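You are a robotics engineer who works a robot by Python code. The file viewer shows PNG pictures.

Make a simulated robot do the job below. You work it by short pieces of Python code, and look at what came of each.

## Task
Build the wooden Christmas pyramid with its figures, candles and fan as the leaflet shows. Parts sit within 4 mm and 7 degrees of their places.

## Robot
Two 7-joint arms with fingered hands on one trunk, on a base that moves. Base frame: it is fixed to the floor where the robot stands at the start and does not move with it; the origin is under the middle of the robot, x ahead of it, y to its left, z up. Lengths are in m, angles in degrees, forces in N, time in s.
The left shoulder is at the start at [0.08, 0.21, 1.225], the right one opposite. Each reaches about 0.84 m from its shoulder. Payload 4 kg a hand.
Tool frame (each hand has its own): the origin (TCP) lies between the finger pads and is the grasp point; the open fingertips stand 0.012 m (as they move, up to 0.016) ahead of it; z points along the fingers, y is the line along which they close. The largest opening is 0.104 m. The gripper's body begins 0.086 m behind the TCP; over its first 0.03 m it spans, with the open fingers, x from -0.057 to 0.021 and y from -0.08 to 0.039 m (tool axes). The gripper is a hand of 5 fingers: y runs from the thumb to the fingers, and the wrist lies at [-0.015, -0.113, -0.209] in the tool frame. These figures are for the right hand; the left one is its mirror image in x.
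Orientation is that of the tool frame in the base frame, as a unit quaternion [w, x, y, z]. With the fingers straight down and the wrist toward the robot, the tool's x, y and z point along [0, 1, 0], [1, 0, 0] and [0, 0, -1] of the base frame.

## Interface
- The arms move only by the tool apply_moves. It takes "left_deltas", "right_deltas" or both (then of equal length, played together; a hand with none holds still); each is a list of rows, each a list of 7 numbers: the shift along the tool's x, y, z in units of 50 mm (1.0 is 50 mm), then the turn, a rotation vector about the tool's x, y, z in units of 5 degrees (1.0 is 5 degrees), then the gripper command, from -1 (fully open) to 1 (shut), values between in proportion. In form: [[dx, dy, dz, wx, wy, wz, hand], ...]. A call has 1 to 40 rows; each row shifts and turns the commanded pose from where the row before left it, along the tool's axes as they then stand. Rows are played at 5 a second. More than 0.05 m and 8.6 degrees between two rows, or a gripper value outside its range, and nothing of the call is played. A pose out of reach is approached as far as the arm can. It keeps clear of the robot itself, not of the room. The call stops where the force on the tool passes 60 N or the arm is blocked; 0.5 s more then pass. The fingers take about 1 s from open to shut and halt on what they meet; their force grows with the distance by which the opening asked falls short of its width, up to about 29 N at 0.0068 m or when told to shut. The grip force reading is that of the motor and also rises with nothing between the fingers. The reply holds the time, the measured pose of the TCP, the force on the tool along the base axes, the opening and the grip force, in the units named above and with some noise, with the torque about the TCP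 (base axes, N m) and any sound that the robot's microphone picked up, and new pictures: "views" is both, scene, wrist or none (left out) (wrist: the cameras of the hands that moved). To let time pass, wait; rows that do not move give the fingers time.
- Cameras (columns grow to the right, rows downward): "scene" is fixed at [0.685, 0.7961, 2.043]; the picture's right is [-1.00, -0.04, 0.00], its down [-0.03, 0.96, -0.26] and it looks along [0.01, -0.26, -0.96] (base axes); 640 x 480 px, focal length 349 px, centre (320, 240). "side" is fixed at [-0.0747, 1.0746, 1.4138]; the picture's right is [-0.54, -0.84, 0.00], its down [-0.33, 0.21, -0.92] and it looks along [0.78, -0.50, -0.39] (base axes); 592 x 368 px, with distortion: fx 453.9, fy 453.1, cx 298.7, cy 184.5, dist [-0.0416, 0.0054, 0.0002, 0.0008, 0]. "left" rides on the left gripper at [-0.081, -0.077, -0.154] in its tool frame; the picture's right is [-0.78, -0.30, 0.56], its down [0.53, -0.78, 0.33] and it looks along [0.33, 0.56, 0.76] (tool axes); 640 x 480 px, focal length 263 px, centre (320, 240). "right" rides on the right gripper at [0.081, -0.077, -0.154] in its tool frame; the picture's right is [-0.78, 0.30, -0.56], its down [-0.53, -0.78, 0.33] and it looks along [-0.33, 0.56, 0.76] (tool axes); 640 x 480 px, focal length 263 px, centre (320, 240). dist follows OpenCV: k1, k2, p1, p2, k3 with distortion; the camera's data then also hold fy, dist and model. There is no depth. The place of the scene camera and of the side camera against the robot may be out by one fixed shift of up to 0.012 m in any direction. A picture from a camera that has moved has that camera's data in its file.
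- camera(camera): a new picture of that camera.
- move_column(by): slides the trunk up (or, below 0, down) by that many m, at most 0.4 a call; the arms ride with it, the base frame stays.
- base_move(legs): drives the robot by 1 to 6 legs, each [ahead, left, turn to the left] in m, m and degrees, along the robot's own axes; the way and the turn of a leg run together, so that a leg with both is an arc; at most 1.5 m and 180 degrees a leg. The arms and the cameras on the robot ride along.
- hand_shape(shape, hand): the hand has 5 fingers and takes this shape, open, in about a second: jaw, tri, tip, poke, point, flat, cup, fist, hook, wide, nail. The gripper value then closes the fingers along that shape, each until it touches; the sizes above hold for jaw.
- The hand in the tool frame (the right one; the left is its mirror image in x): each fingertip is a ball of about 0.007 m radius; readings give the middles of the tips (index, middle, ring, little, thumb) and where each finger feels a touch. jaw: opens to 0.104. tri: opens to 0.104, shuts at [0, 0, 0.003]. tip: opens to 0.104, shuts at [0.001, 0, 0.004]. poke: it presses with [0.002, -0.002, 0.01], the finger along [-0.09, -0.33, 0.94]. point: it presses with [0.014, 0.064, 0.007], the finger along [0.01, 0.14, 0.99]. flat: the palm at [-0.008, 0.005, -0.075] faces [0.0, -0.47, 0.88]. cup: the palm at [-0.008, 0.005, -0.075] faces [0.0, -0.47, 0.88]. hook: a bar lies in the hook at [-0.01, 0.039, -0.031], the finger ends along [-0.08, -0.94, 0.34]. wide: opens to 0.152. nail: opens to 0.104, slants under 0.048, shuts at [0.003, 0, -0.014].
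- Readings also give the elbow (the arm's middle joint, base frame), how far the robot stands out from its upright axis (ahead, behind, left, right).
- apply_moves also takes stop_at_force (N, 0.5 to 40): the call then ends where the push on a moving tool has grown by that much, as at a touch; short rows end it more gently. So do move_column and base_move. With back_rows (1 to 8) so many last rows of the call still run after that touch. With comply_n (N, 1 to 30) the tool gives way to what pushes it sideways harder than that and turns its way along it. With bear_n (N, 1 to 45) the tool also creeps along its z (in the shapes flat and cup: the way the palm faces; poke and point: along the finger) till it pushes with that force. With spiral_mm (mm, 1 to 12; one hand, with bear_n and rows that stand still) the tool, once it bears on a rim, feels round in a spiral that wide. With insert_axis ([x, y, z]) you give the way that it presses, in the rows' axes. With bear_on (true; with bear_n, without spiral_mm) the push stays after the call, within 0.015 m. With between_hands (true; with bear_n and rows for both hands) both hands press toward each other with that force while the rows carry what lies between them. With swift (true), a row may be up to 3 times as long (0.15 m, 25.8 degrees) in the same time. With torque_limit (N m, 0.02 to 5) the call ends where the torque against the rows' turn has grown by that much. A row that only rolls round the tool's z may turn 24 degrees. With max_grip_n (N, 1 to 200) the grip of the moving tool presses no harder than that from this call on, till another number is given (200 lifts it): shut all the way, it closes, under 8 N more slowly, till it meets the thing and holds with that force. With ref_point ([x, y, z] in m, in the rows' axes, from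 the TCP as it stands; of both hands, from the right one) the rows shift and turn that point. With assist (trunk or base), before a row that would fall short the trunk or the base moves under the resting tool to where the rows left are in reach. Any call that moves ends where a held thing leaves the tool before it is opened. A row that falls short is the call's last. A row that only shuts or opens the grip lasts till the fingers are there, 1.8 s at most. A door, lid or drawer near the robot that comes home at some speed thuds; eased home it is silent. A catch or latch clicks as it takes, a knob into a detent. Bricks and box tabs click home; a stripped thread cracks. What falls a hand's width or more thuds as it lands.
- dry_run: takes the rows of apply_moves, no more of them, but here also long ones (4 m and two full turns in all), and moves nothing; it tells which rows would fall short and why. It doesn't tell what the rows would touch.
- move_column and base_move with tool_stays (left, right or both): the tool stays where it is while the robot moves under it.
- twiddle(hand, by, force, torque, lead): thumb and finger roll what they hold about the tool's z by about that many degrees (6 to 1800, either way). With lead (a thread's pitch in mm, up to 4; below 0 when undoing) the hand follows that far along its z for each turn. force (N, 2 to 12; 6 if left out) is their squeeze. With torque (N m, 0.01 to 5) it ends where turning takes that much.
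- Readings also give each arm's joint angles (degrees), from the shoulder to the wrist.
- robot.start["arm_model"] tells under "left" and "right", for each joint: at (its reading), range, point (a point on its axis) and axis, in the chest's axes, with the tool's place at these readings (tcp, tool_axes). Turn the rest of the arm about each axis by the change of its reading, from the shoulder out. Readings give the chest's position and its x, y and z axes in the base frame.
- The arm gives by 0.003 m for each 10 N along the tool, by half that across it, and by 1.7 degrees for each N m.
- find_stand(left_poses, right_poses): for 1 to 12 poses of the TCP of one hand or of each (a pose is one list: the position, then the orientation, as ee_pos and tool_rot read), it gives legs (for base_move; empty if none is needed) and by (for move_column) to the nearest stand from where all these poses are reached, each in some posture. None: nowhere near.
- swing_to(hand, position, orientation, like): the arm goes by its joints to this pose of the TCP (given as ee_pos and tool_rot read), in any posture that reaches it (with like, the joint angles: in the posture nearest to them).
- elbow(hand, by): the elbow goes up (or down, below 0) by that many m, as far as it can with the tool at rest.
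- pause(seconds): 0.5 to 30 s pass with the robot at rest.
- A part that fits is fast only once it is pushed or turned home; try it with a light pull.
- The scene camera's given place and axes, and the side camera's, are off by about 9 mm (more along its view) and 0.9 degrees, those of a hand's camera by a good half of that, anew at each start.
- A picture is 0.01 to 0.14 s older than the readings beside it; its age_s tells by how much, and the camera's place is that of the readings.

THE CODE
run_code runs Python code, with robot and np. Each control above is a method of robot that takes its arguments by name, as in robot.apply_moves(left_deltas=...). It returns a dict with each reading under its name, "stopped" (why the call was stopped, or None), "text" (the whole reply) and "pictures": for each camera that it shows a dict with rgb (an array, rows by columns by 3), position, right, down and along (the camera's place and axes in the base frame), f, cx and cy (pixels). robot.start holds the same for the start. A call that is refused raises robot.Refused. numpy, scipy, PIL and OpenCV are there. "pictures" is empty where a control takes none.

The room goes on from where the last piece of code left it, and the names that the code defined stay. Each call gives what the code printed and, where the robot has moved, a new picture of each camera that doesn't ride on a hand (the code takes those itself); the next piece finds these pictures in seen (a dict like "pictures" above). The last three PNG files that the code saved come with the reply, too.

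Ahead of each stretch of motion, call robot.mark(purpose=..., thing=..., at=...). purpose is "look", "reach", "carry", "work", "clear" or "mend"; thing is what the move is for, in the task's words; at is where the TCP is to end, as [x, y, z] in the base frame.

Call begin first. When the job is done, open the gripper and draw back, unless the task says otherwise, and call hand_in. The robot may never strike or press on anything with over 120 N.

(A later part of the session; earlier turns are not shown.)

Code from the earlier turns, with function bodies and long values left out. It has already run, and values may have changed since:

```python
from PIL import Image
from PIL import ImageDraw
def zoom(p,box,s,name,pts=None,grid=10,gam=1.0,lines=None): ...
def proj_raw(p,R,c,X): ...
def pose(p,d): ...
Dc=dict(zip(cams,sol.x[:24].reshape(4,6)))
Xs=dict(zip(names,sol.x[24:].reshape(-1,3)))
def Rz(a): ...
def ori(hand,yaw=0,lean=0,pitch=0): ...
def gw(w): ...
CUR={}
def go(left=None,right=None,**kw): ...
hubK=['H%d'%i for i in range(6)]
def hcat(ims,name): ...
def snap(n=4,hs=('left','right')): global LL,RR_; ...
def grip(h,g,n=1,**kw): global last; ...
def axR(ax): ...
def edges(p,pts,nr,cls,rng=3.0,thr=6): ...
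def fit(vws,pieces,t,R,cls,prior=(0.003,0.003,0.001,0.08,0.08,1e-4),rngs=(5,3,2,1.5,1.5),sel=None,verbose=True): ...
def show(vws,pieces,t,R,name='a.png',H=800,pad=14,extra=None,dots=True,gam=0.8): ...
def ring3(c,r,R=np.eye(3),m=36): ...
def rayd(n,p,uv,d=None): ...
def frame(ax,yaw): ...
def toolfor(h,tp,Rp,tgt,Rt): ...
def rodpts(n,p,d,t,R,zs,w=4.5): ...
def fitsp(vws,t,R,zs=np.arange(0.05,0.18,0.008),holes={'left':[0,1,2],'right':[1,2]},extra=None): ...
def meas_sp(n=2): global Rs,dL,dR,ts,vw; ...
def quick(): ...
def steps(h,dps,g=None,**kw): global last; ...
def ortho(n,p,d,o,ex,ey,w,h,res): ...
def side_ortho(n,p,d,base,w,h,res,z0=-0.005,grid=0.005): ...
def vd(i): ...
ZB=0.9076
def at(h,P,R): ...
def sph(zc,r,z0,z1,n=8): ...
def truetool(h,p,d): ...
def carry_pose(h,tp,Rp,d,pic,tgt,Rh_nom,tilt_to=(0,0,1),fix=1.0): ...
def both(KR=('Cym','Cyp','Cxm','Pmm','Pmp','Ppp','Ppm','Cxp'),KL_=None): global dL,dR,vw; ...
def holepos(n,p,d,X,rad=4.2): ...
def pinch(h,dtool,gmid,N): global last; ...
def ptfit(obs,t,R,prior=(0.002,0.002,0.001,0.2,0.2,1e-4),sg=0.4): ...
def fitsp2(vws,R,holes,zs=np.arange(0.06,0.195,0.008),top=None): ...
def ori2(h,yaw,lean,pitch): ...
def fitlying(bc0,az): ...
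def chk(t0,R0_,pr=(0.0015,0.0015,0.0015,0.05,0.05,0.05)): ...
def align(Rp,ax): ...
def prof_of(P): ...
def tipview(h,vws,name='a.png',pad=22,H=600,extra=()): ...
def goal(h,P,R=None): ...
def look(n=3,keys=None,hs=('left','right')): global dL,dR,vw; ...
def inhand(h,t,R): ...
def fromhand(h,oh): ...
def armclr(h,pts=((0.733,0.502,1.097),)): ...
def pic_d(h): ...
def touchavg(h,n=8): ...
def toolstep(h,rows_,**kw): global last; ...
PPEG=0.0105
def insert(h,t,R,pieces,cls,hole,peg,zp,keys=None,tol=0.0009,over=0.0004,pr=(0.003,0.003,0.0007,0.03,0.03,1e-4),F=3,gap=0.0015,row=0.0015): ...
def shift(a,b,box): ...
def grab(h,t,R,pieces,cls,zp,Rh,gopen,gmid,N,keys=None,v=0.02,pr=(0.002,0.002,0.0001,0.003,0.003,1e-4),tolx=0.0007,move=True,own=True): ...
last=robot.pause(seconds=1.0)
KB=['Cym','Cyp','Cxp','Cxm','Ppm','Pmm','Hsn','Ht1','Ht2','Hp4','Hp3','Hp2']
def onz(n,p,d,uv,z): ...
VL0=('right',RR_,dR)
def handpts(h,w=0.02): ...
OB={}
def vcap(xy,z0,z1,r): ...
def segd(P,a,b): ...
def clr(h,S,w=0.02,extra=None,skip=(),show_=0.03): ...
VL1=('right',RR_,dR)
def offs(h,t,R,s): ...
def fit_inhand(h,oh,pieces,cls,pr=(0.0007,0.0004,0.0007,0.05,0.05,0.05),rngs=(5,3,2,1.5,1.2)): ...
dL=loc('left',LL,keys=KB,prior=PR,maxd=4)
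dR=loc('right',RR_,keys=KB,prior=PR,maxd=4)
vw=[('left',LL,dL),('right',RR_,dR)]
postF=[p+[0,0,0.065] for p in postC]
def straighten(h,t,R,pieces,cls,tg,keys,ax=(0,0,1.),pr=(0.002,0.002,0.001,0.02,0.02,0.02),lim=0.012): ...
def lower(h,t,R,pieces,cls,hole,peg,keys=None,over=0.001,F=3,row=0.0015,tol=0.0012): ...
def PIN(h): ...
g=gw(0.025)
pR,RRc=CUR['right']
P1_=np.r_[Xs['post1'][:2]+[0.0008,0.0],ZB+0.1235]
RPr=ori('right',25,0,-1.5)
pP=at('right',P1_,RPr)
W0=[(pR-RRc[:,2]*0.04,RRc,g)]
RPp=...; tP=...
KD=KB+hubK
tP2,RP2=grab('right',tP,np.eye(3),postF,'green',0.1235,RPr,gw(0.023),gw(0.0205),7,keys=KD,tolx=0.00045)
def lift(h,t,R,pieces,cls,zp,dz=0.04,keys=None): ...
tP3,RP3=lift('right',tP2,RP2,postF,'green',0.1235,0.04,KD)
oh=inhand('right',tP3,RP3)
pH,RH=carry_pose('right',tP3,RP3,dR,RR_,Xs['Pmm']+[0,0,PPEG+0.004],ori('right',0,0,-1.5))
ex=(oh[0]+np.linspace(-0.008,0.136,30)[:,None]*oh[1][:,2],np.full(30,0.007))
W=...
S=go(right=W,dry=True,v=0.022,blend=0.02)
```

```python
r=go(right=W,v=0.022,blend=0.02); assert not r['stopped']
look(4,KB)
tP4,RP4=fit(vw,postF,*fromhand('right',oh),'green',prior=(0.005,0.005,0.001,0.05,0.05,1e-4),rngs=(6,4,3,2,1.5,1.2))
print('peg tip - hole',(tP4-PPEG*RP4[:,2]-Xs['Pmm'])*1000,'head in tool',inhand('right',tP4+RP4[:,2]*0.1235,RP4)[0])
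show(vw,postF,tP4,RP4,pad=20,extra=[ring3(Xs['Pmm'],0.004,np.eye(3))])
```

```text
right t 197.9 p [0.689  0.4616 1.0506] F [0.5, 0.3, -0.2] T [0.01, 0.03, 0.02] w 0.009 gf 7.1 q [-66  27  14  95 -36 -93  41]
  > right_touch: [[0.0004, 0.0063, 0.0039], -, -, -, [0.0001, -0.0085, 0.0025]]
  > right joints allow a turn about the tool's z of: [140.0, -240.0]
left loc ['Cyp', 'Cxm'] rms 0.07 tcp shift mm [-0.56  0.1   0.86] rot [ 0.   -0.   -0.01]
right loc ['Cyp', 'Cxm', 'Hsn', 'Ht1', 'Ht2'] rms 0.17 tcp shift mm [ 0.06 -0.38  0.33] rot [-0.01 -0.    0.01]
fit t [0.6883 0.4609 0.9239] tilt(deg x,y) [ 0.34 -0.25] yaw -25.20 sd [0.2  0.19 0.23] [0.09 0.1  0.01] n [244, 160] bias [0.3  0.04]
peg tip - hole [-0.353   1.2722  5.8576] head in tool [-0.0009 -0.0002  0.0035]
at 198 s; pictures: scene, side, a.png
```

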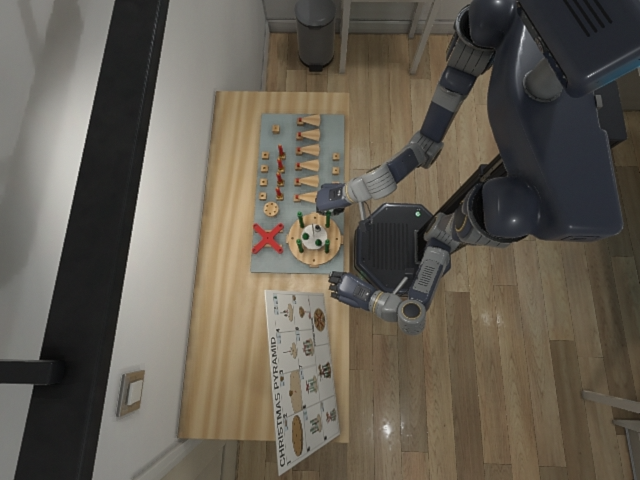

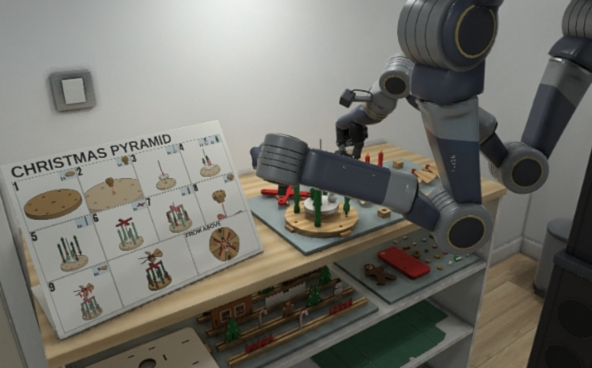

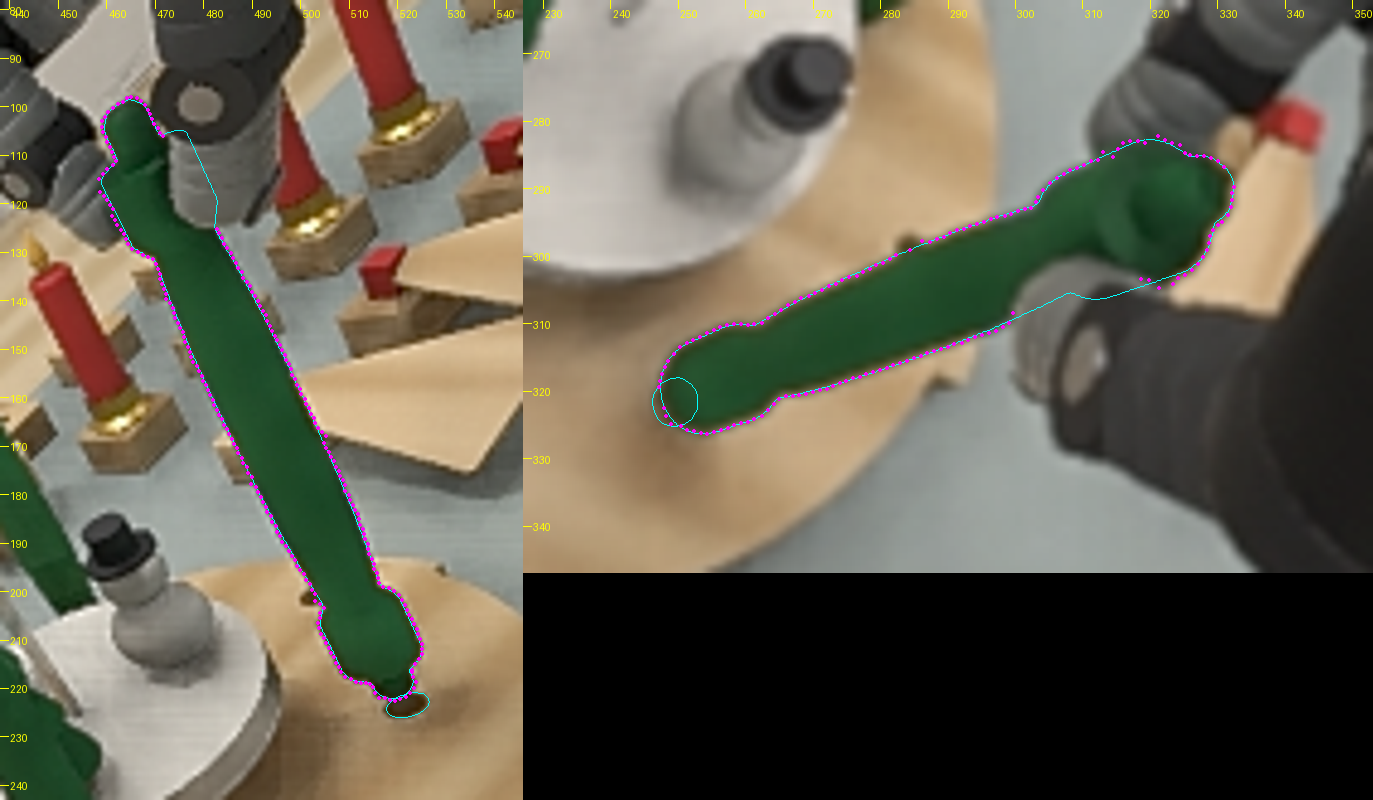

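```python
tP5,RP5=insert('right',tP4,RP4,postF,'green',Xs['Pmm'],PPEG,0.1235,keys=KB,over=0.0012,gap=0.002)
```

```text
right t 198.8 p [0.6894 0.462  1.0471] F [-0.1, 0.5, 0.0] T [-0.01, -0.02, 0.0] w 0.009 gf 6.6 q [-66  27  14  95 -36 -93  42]
  > right_touch: [[0.0008, 0.0074, 0.0038], -, -, -, [-0.0001, -0.0082, 0.0033]]
  > right joints allow a turn about the tool's z of: [140.0, -240.0]
left loc ['Cyp', 'Cxm'] rms 0.05 tcp shift mm [-0.72 -0.02  0.92] rot [ 0. -0. -0.]
right loc ['Cyp', 'Cxm', 'Hsn', 'Ht1', 'Ht2'] rms 0.20 tcp shift mm [ 0.21 -1.19  0.01] rot [-0.01 -0.    0.01]
fit t [0.6888 0.4606 0.9204] tilt(deg x,y) [ 0.22 -0.25] yaw -25.19 sd [0.19 0.18 0.22] [0.09 0.1  0.01] n [243, 161] bias [0.27 0.07]
peg tip - hole [0.1649 0.9712 2.3699]
right t 199.2 p [0.6892 0.4602 1.0468] F [0.3, -0.7, -1.1] T [0.0, 0.01, -0.04] w 0.009 gf 6.8 q [-66  27  14  95 -36 -93  42]
  > right_touch: [[0.0003, 0.0076, 0.0037], -, -, -, [0.0005, -0.0084, 0.0027]]
  > right joints allow a turn about the tool's z of: [140.0, -240.0]
left loc ['Cyp', 'Cxm'] rms 0.05 tcp shift mm [-0.64  0.09  0.95] rot [ 0. -0. -0.]
right loc ['Cyp', 'Cxm', 'Hsn', 'Ht1', 'Ht2', 'Hp4'] rms 0.19 tcp shift mm [ 0.63 -0.32  0.58] rot [-0.01 -0.    0.03]
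fit t [0.689  0.4594 0.9207] tilt(deg x,y) [ 0.22 -0.16] yaw -25.17 sd [0.21 0.2  0.23] [0.1  0.11 0.01] n [240, 160] bias [0.29 0.07]
peg tip - hole [ 0.426  -0.1928  2.5931]
right t 202.5 p [0.6885 0.4595 1.0344] F [-0.3, -0.1, 0.6] T [-0.01, -0.02, 0.03] w 0.009 gf 7.2 q [-66  25  14  94 -36 -91  43]
STOPPED: stopped in row 11 (right hand): the force on the tool changed by as much as was asked; the commanded pose now lies on the row's line, as far along as the tool got
  > right_touch: [[0.001, 0.0071, 0.0038], -, -, -, [-0.0002, -0.0085, 0.003]]
  > right joints allow a turn about the tool's z of: [140.0, -240.0]
  > stopped in row 11 (right hand): the force on the tool changed by as much as was asked; the commanded pose now lies on the row's line, as far along as the tool got
stopped: stopped in row 11 (right hand): the force on the tool changed by as much as was asked; the commanded pose now lies on the row's line, as far along as the tool got
left loc ['Cyp', 'Cxm'] rms 0.07 tcp shift mm [-0.76  0.23  0.62] rot [ 0.   -0.   -0.01]
right loc ['Cyp', 'Cxm', 'Hsn', 'Ht1', 'Ht2'] rms 0.19 tcp shift mm [ 0.2   0.31 -0.31] rot [-0.01 -0.    0.02]
fit t [0.6887 0.4597 0.9075] tilt(deg x,y) [-0.19 -0.26] yaw -25.18 sd [0.19 0.18 0.27] [0.1  0.1  0.01] n [223, 164] bias [0.27 0.11]
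shoulder - hole [ 0.096   0.0853 -0.0682]
at 202 s; pictures: scene, side, a.png
```

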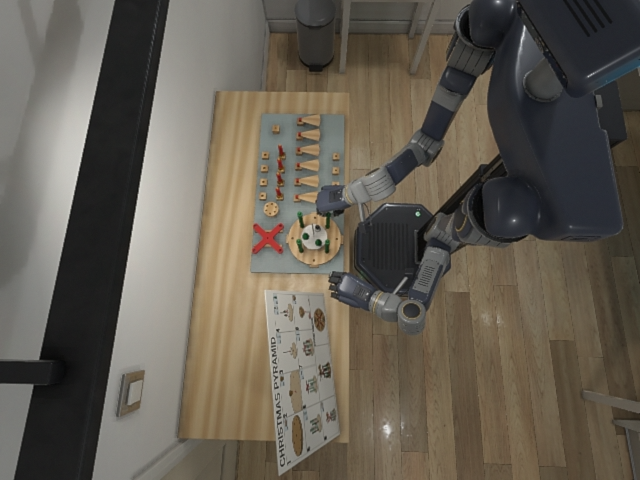

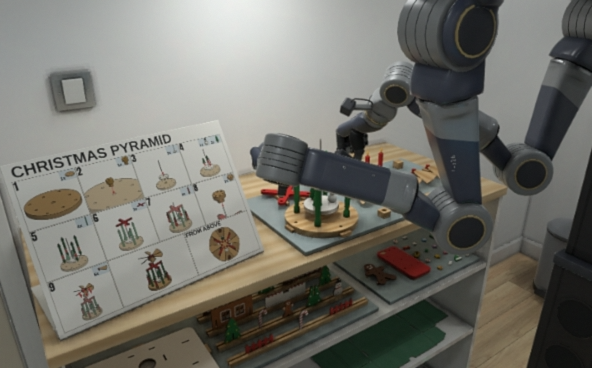

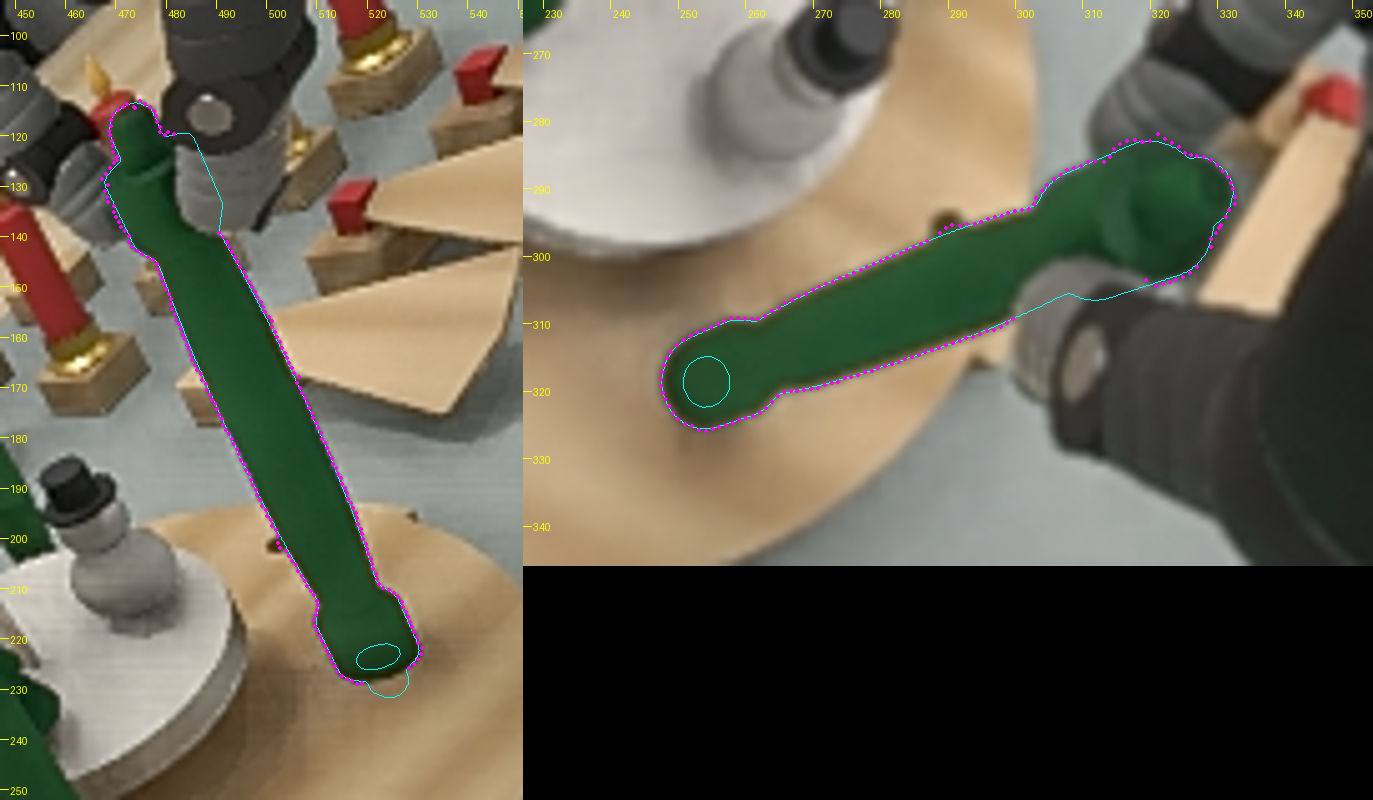

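```python
def crossmodel(th=0.008,hw=0.009,L=0.060,rc=0.0155):
    P=[]; a=np.linspace(-np.pi/2,np.pi/2,25)
    for k in range(4):
        Rk=Rz(45+90*k)
        for x0,x1 in [(0,0.02),(0.02,0.04),(0.04,L)]:
            q=np.array([[x,y] for x in np.linspace(x0,x1,11) for y in (-hw,hw)])
            P.append(np.vstack([np.c_[q,np.full(len(q),z)] for z in (0,-th)])@Rk.T)
        q=np.c_[L+hw*np.cos(a),hw*np.sin(a)]
        P.append(np.vstack([np.c_[q,np.full(len(q),z)] for z in (0,-th)])@Rk.T)
    a=np.arange(48)*2*np.pi/48; q=np.c_[rc*np.cos(a),rc*np.sin(a)]
    P.append(np.vstack([np.c_[q,np.full(len(q),z)] for z in (0,-th)]))
    return P   # origin: middle of the top face
crossP=crossmodel()
t,R=fit([VL0,VL1],crossP,Xs['X0'],Rz(3),'red',prior=(0.002,0.002,0.001,0.003,0.003,0.05),rngs=(3,2,1.5))
show([VL0,VL1],crossP,t,R,pad=8,H=900)
```

```text
fit t [0.8876 0.5073 0.9084] tilt(deg x,y) [0.35 0.02] yaw 2.82 sd [0.09 0.06 0.16] [0.12 0.08 0.05] n [396, 449] bias [0.46 1.18]
at 202 s; pictures: a.png
```

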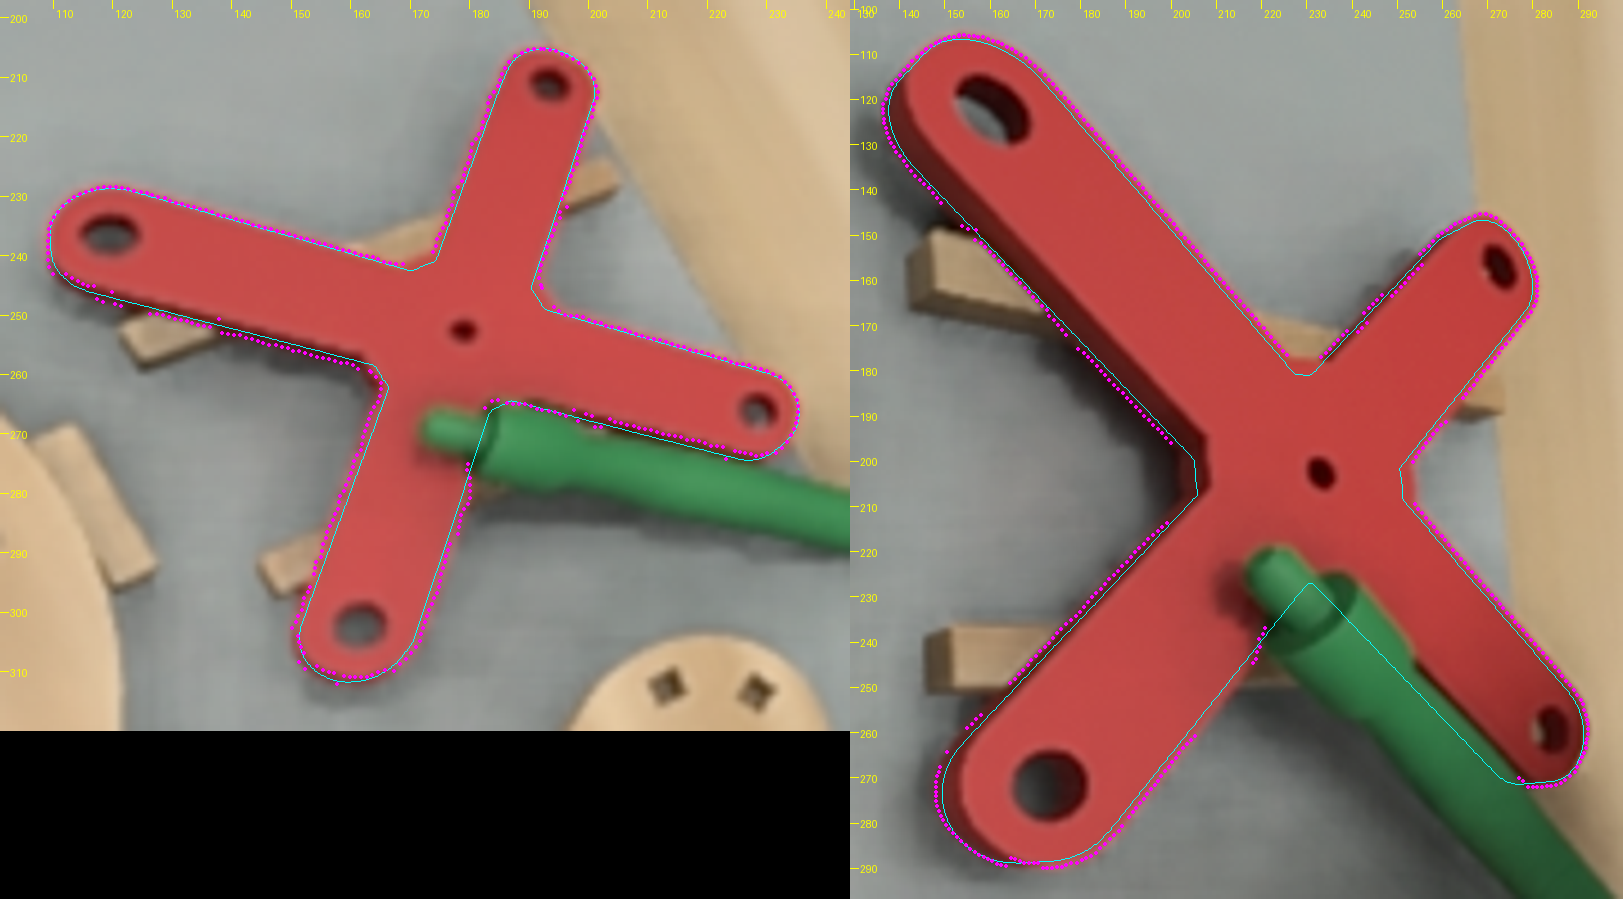

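```python
def crossmodel(th=0.008,hw0=0.010,hw=0.0095,L=0.060,rc=0.018):
    P=[]; a=np.linspace(-np.pi/2,np.pi/2,25); W_=lambda x:hw0+(hw-hw0)*x/L
    for k in range(4):
        Rk=Rz(45+90*k)
        for x0,x1 in [(0,0.02),(0.02,0.04),(0.04,L)]:
            q=np.array([[x,s*W_(x)] for x in np.linspace(x0,x1,11) for s in (-1,1)])
            P.append(np.vstack([np.c_[q,np.full(len(q),z)] for z in (0,-th)])@Rk.T)
        q=np.c_[L+hw*np.cos(a),hw*np.sin(a)]
        P.append(np.vstack([np.c_[q,np.full(len(q),z)] for z in (0,-th)])@Rk.T)
    a=np.arange(48)*2*np.pi/48; q=np.c_[rc*np.cos(a),rc*np.sin(a)]
    P.append(np.vstack([np.c_[q,np.full(len(q),z)] for z in (0,-th)]))
    return P
best=[]
for th in (0.007,0.008,0.009,0.010):
  for hw0,hw in ((0.0095,0.0095),(0.010,0.0095),(0.0105,0.009),(0.010,0.010)):
    P=crossmodel(th,hw0,hw); t,R=fit([VL0,VL1],P,Xs['X0'],Rz(3),'red',prior=(0.002,0.002,0.001,0.003,0.003,0.05),rngs=(2.5,1.5),verbose=False)
    e=[]
    for (p,ps,Q,nr,tg,_) in fit.D: e.append(((proj_raw(p,*ps,t+Q@R.T)-tg)*nr).sum(1))
    best.append((np.mean(np.concatenate([np.abs(x-np.median(x)) for x in e])),th,hw0,hw,[round(float(np.median(x)),2) for x in e],t.round(4)))
for b in sorted(best,key=lambda b:b[0])[:6]: print(b)
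b=sorted(best,key=lambda b:b[0])[0]; crossP=crossmodel(*b[1:4])
t,R=fit([VL0,VL1],crossP,Xs['X0'],Rz(3),'red',prior=(0.002,0.002,0.001,0.003,0.003,0.05),rngs=(3,2,1.5))
show([VL0,VL1],crossP,t,R,pad=8,H=900,dots=False)
OB['Pmm']=vcap(Xs['Pmm'],0.9075,1.048,0.0075)
for ln in (15,25,30,35,40):
    R_=ori('right',3,ln,0); print(ln,end=' pick: '); clr('right',[(at('right',(0.8875,0.5073,0.905),R_),R_)],w=0.044,show_=0.035)
    R_=ori('right',1,ln,0); print(ln,end=' place: '); clr('right',[(at('right',(0.7303,0.5029,1.0415),R_),R_)],w=0.036,show_=0.025)
```

```text
(np.float64(0.28652303912357874), 0.01, 0.01, 0.01, [0.5, 0.74], array([0.8874, 0.5071, 0.9096]))
(np.float64(0.29511118227777805), 0.009, 0.01, 0.01, [0.37, 0.55], array([0.8873, 0.5072, 0.9094]))
(np.float64(0.30521177416010514), 0.008, 0.01, 0.01, [0.34, 0.28], array([0.8874, 0.5072, 0.9089]))
(np.float64(0.3082384186438214), 0.008, 0.01, 0.0095, [0.04, -0.21], array([0.8873, 0.5071, 0.909 ]))
(np.float64(0.31182744811386526), 0.009, 0.01, 0.0095, [0.11, 0.11], array([0.8873, 0.5071, 0.9094]))
(np.float64(0.32870404314708696), 0.007, 0.01, 0.0095, [-0.05, -0.55], array([0.8873, 0.5071, 0.9085]))
fit t [0.8874 0.5072 0.9095] tilt(deg x,y) [0.09 0.07] yaw 2.83 sd [0.09 0.05 0.16] [0.12 0.08 0.04] n [411, 453] bias [-0.48 -0.72]
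15 pick: zmin 0.8974; Ppm -0.000 (row 0 at [-0.015, -0.083, -0.174]); Ppp 0.017 (row 0 at [0.081, -0.077, -0.154]); rod 0.034 (row 0 at [-0.015, -0.113, -0.209])
15 place: zmin 1.0339; rod 0.010 (row 0 at [-0.01, 0.01, -0.042]); Pmm 0.023 (row 0 at [0.0, -0.04, -0.018])
25 pick: zmin 0.8977; Ppm 0.012 (row 0 at [-0.015, -0.087, -0.178]); Ppp 0.031 (row 0 at [0.081, -0.077, -0.154])
25 place: zmin 1.0342; rod 0.012 (row 0 at [0.001, 0.025, 0.004]); Ppm 0.018 (row 0 at [-0.029, 0.034, -0.05]); Pmm 0.020 (row 0 at [0.0, -0.04, -0.018])
30 pick: zmin 0.8978; Ppm 0.022 (row 0 at [-0.015, -0.083, -0.174]); cand4 0.030 (row 0 at [-0.04, -0.045, -0.123])
30 place: zmin 1.0343; rod 0.012 (row 0 at [0.001, 0.025, 0.004]); Ppm 0.015 (row 0 at [-0.029, 0.034, -0.05]); Pmm 0.017 (row 0 at [0.0, -0.041, -0.023])
35 pick: zmin 0.8979; cand4 0.021 (row 0 at [-0.04, -0.045, -0.123]); Ppm 0.023 (row 0 at [0.081, -0.077, -0.154])
35 place: zmin 1.0344; Ppm 0.012 (row 0 at [-0.029, 0.034, -0.05]); rod 0.012 (row 0 at [0.001, 0.025, 0.004]); Pmm 0.015 (row 0 at [0.001, -0.043, -0.029])
40 pick: zmin 0.8980; cand4 0.013 (row 0 at [-0.026, -0.053, -0.14]); Ppm 0.018 (row 0 at [0.081, -0.077, -0.154])
40 place: zmin 1.0345; Ppm 0.009 (row 0 at [-0.029, 0.034, -0.05]); Pmm 0.012 (row 0 at [0.001, -0.043, -0.029]); rod 0.012 (row 0 at [0.001, 0.025, 0.004])
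at 202 s; pictures: a.png
```

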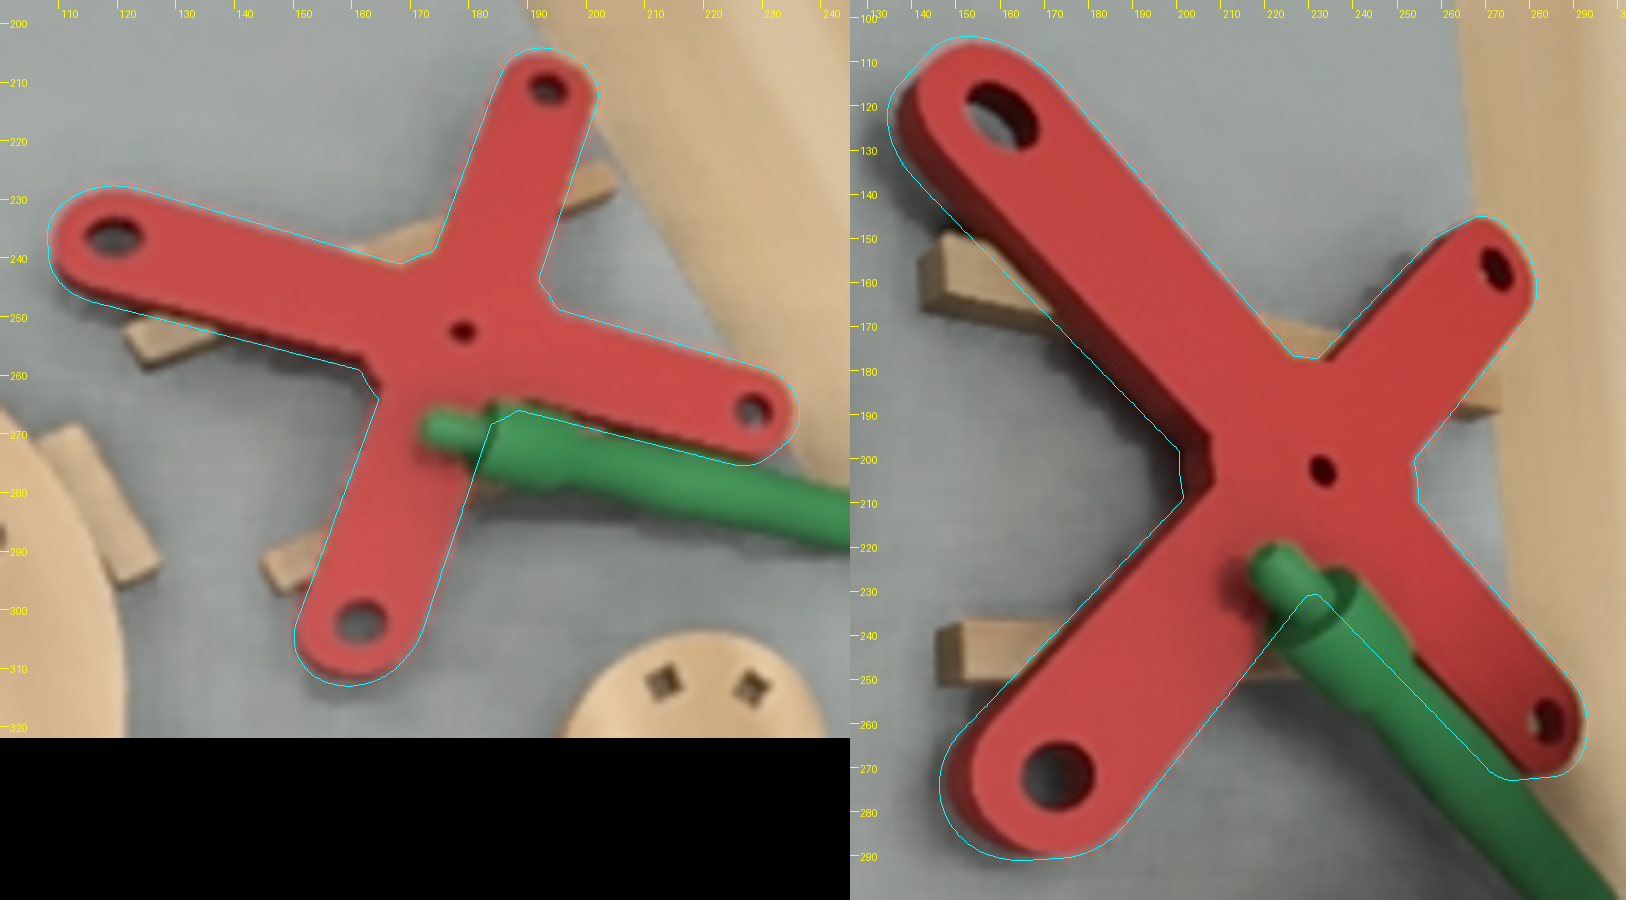

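```python
crossP=crossmodel(0.008,0.010,0.0095,rc=0.0175)
g=gw(0.026); g2=gw(0.046)
pR,RRc=CUR['right']
RX=ori('right',3,30,-1); PX=np.array([0.8874,0.5072,0.905]); pX=at('right',PX,RX)
W0=[(pR+[0,-0.002,0.038],RRc,g)]
W=[((0.715,0.415,1.085),ori('right',0,8),g),((0.81,0.41,1.085),ori('right',2,20),g2),((0.88,0.48,1.03),RX,g2),(pX+[0,0,0.035],RX,g2)]
S=go(right=W0+W,dry=True,v=0.035,blend=0.02); clr('right',S['right'],w=0.04)
S=go(right=[(pX,RX,g2)],dry=True,v=0.045)
```

```text
13 rows; every row is in reach
right fingertips at the last pose, as now bent (base frame): [[0.899, 0.51, 0.941], [0.886, 0.47, 0.99], [0.885, 0.452, 0.988], [0.885, 0.439, 0.985], [0.873, 0.507, 0.94]]
zmin 0.9328; Pmm 0.011 (row 0 at [0.0, -0.027, 0.003]); rod 0.022 (row 0 at [0.008, 0.049, -0.05]); Ppm 0.029 (row 7 at [0.0, -0.039, -0.014])
7 rows; every row is in reach
right fingertips at the last pose, as now bent (base frame): [[0.899, 0.51, 0.905], [0.886, 0.47, 0.955], [0.885, 0.452, 0.953], [0.885, 0.439, 0.95], [0.873, 0.507, 0.905]]
at 202 s; pictures: scene, side
```

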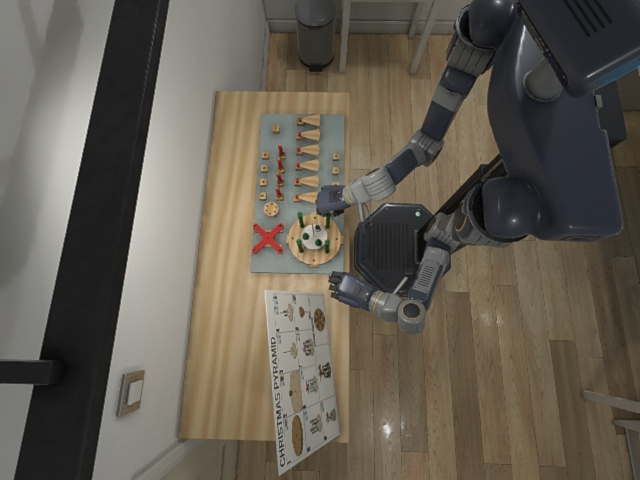

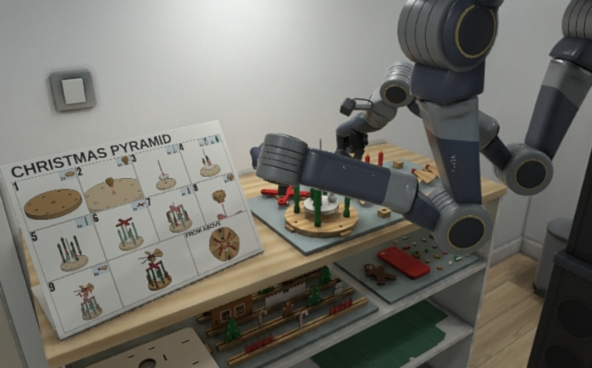

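```python
robot.mark(purpose='clear',thing='fourth post',at=list(map(float,W0[0][0])))
r=grip('right',g)
r=go(right=W0,v=0.025,ease=False)
robot.mark(purpose='reach',thing='red cross',at=list(map(float,pX)))
r=go(right=W,v=0.035,blend=0.02)
KE=['Cym','Cyp','Cxp','Cxm','Hsn','Ht1','Ht2','Hp4','Hp3','Hp2']+hubK
look(4,KE); armclr('right',pts=((0.733,0.502,1.097),(0.6886,0.4597,1.048),(0.7738,0.4613,1.048)))
tX,RXp=fit([vw[1]],crossP,(0.8874,0.5072,0.909),Rz(3),'red',prior=(0.003,0.003,0.0002,0.002,0.002,0.05),rngs=(5,3,2,1.5))
show([vw[1]],crossP,tX,RXp,pad=8,H=800)
def handov(h,n,p,d,w):
    P,Rr=handpts(h,w); pt,Rt=CUR[h]; ps=pose(p,Dc[n] if d is None else Dc[n]+d); im=Image.fromarray(p['rgb']).resize((p['rgb'].shape[1]*2,p['rgb'].shape[0]*2),Image.BICUBIC); dr=ImageDraw.Draw(im)
    for q,rr in list(zip(pt+P@Rt.T,Rr))[::3]:
        v=q-ps[1]; uv=proj_raw(p,*ps,ring3(q,rr,axR(v/np.linalg.norm(v))))*2; dr.line([tuple(x) for x in uv],fill=(0,255,255))
    return im
im=handov('right','left',LL,dL,0.046); hcat([im.crop((500,0,1280,600)),Image.fromarray(LL['rgb']).resize((1280,960),Image.BICUBIC).crop((500,0,1280,600))],'b.png'); Image.fromarray(RR_['rgb']).save('c.png')
```

```text
right t 204.0 p [0.6891 0.4596 1.032 ] F [-0.1, 0.0, 1.2] T [-0.01, 0.02, -0.03] w 0.0236 gf 0.1 q [-66  25  14  94 -36 -91  43]
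  > left_mean force: [-0.09, -0.24, 0.28]
  > right_mean force: [-0.03, 0.08, 0.24]
  > right joints allow a turn about the tool's z of: [140.0, -240.0]
  tips [[0.0005, 0.0207, 0.0048], [0.0005, -0.0213, 0.0029]]
right t 204.9 p [0.6859 0.4578 1.0733] F [0.1, -0.4, -0.2] T [-0.01, 0.0, -0.02] w 0.0236 gf 0.1 q [-66  29  13  98 -37 -97  39]
  > right joints allow a turn about the tool's z of: [140.0, -240.0]
right t 207.7 p [0.8904 0.5065 0.9442] F [0.7, 0.3, -1.4] T [0.0, -0.01, 0.03] w 0.0449 gf 0.1 q [-42  42  28  47  -2 -40  21]
  > right joints allow a turn about the tool's z of: [60.0, -60.0]
left loc ['Cyp', 'Cxm', 'H4'] rms 0.12 tcp shift mm [-0.52  0.02  0.84] rot [-0.   -0.    0.02]
right loc ['Cxp', 'H4'] rms 0.07 tcp shift mm [-0.03 -0.77 -0.25] rot [-0.    0.    0.02]
right elbow [0.4944 0.2781 1.1247] wrist [0.78  0.384 1.116] dist to [0.733 0.502 1.097] 0.129 u 0.99
right elbow [0.4944 0.2781 1.1247] wrist [0.78  0.384 1.116] dist to [0.6886 0.4597 1.048 ] 0.124 u 0.81
right elbow [0.4944 0.2781 1.1247] wrist [0.78  0.384 1.116] dist to [0.7738 0.4613 1.048 ] 0.103 u 1.00
fit t [0.8874 0.507  0.9088] tilt(deg x,y) [-0.02  0.04] yaw 2.87 sd [0.08 0.06 0.18] [0.11 0.11 0.06] n [357] bias [0.19]
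at 208 s; pictures: scene, side, a.png, b.png, c.png
```

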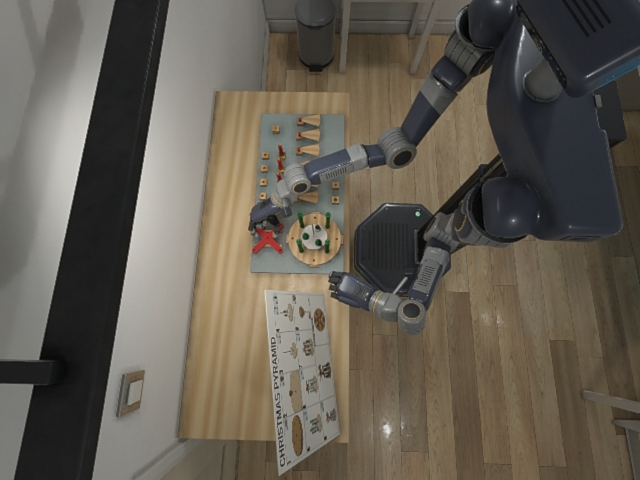

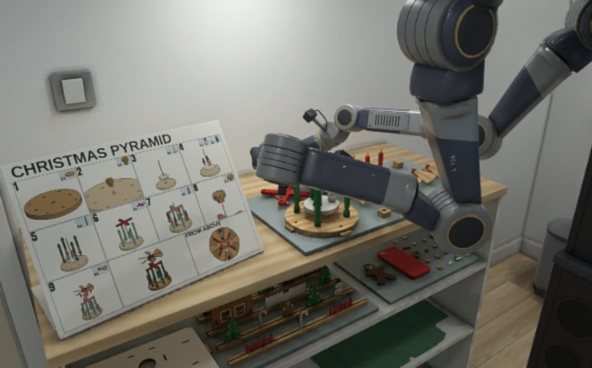

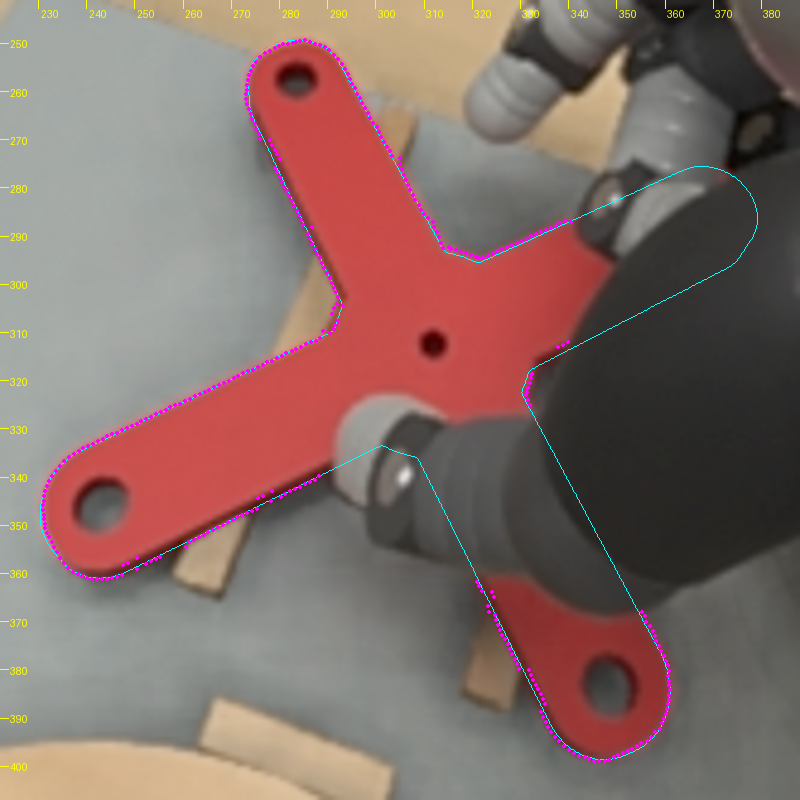

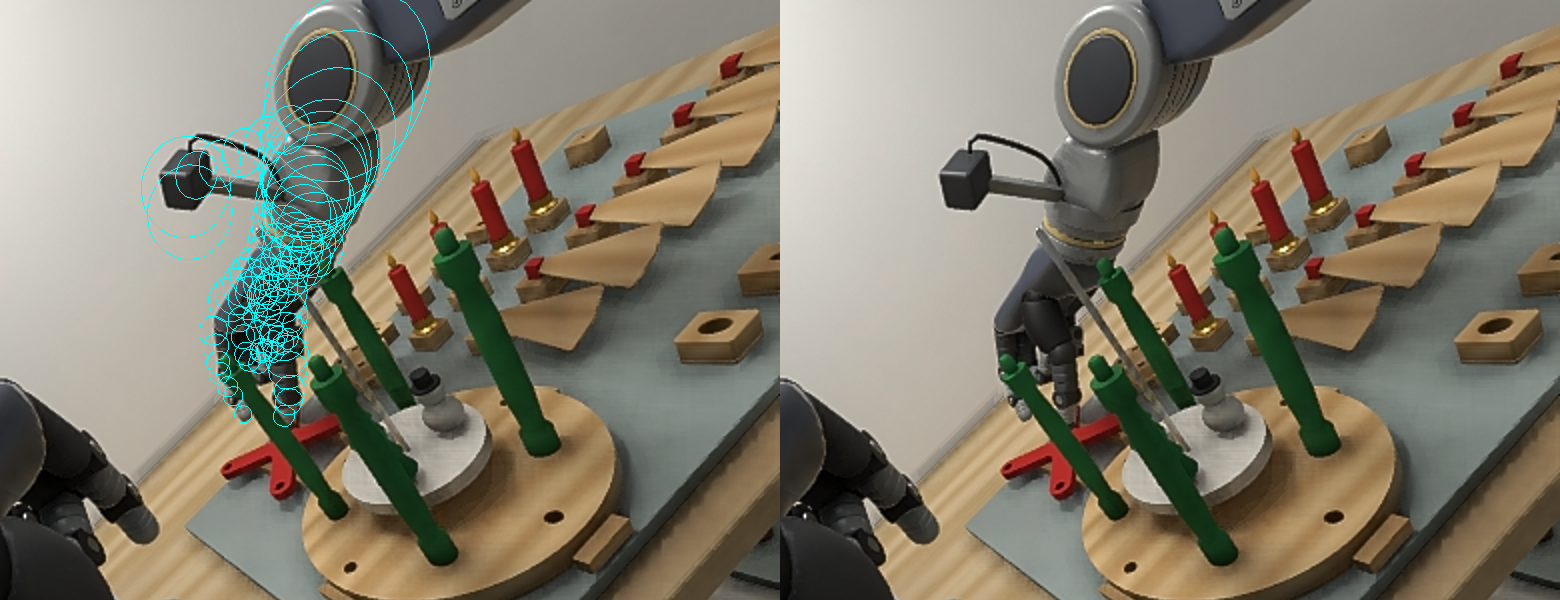

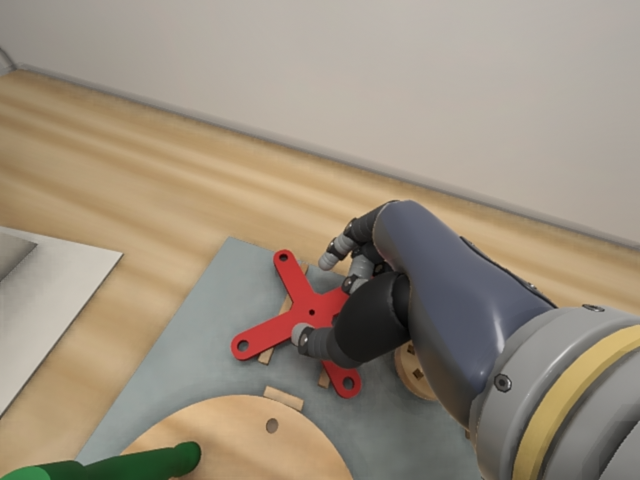

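```python
ft=np.array(last['right_fingertips']); print(ft)
print((at('right',PX,RX)+ft@RX.T).round(4))
zoom(RR_,(300,190,440,330),7,'a.png',grid=20,gam=0.7)
```

```text
[[ 0.0007  0.0296  0.0035]
 [-0.0089 -0.0038 -0.0469]
 [-0.025  -0.007  -0.0561]
 [-0.0373 -0.0081 -0.0622]
 [-0.0008 -0.0299  0.0029]]
[[0.9169 0.5094 0.9065]
 [0.8844 0.4744 0.9449]
 [0.882  0.4557 0.9447]
 [0.8816 0.442  0.9438]
 [0.8576 0.5052 0.9054]]
at 208 s; pictures: a.png
```

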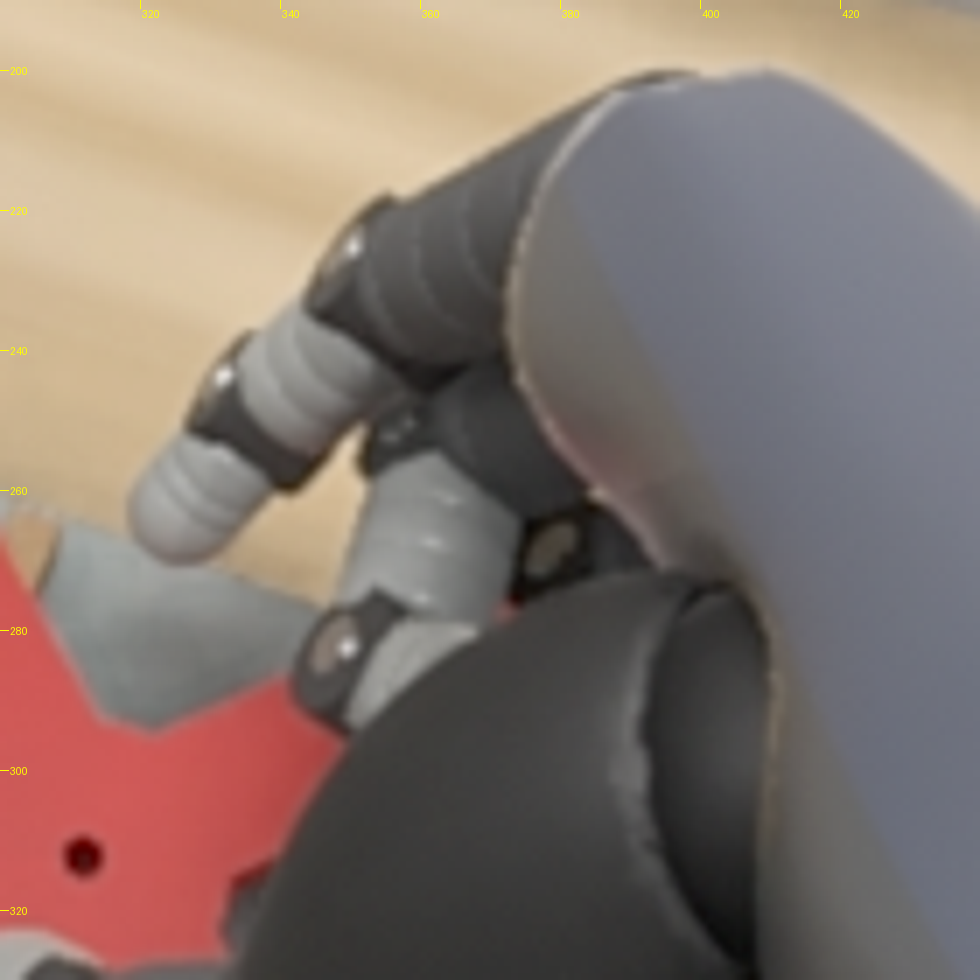

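```python
RX=ori('right',2.9,30,-0.6)
pg,Rg=goal('right',tX+[0,0,-0.0042],RX); print(pg-CUR['right'][0])
r=go(right=[(pg,Rg,gw(0.044))],v=0.015)
look(4,KE)
tX1,RX1=fit([vw[1]],crossP,tX,RXp,'red',prior=(0.003,0.003,0.003,0.002,0.002,0.01),rngs=(4,3,2,1.5))
pt,Rt=truetool('right',RR_,dR); e=Rt.T@(tX1+[0,0,-0.0042]-pt)-PIN('right'); print('err tool',e*1000,'world',Rt@e*1000)
show([vw[1]],crossP,tX1,RX1,pad=8,H=800)
```

```text
[-0.0029 -0.0002 -0.0356]
right t 208.8 p [0.8875 0.5074 0.9082] F [1.3, -0.5, -0.5] T [0.0, -0.02, -0.02] w 0.0449 gf 0.0 q [-41  41  28  40  -1 -34  19]
  > right joints allow a turn about the tool's z of: [50.0, -50.0]
left loc ['Cyp', 'Cxm', 'H4'] rms 0.18 tcp shift mm [-0.78  0.11  1.  ] rot [-0.   -0.01  0.01]
right no loc
fit t [0.8876 0.509  0.9083] tilt(deg x,y) [0.01 0.09] yaw 2.70 sd [0.11 0.05 0.27] [0.11 0.1  0.06] n [377] bias [0.25]
err tool [-0.0706  0.1487  0.3374] world [ 0.1486  0.1143 -0.3252]
at 209 s; pictures: scene, side, a.png
```

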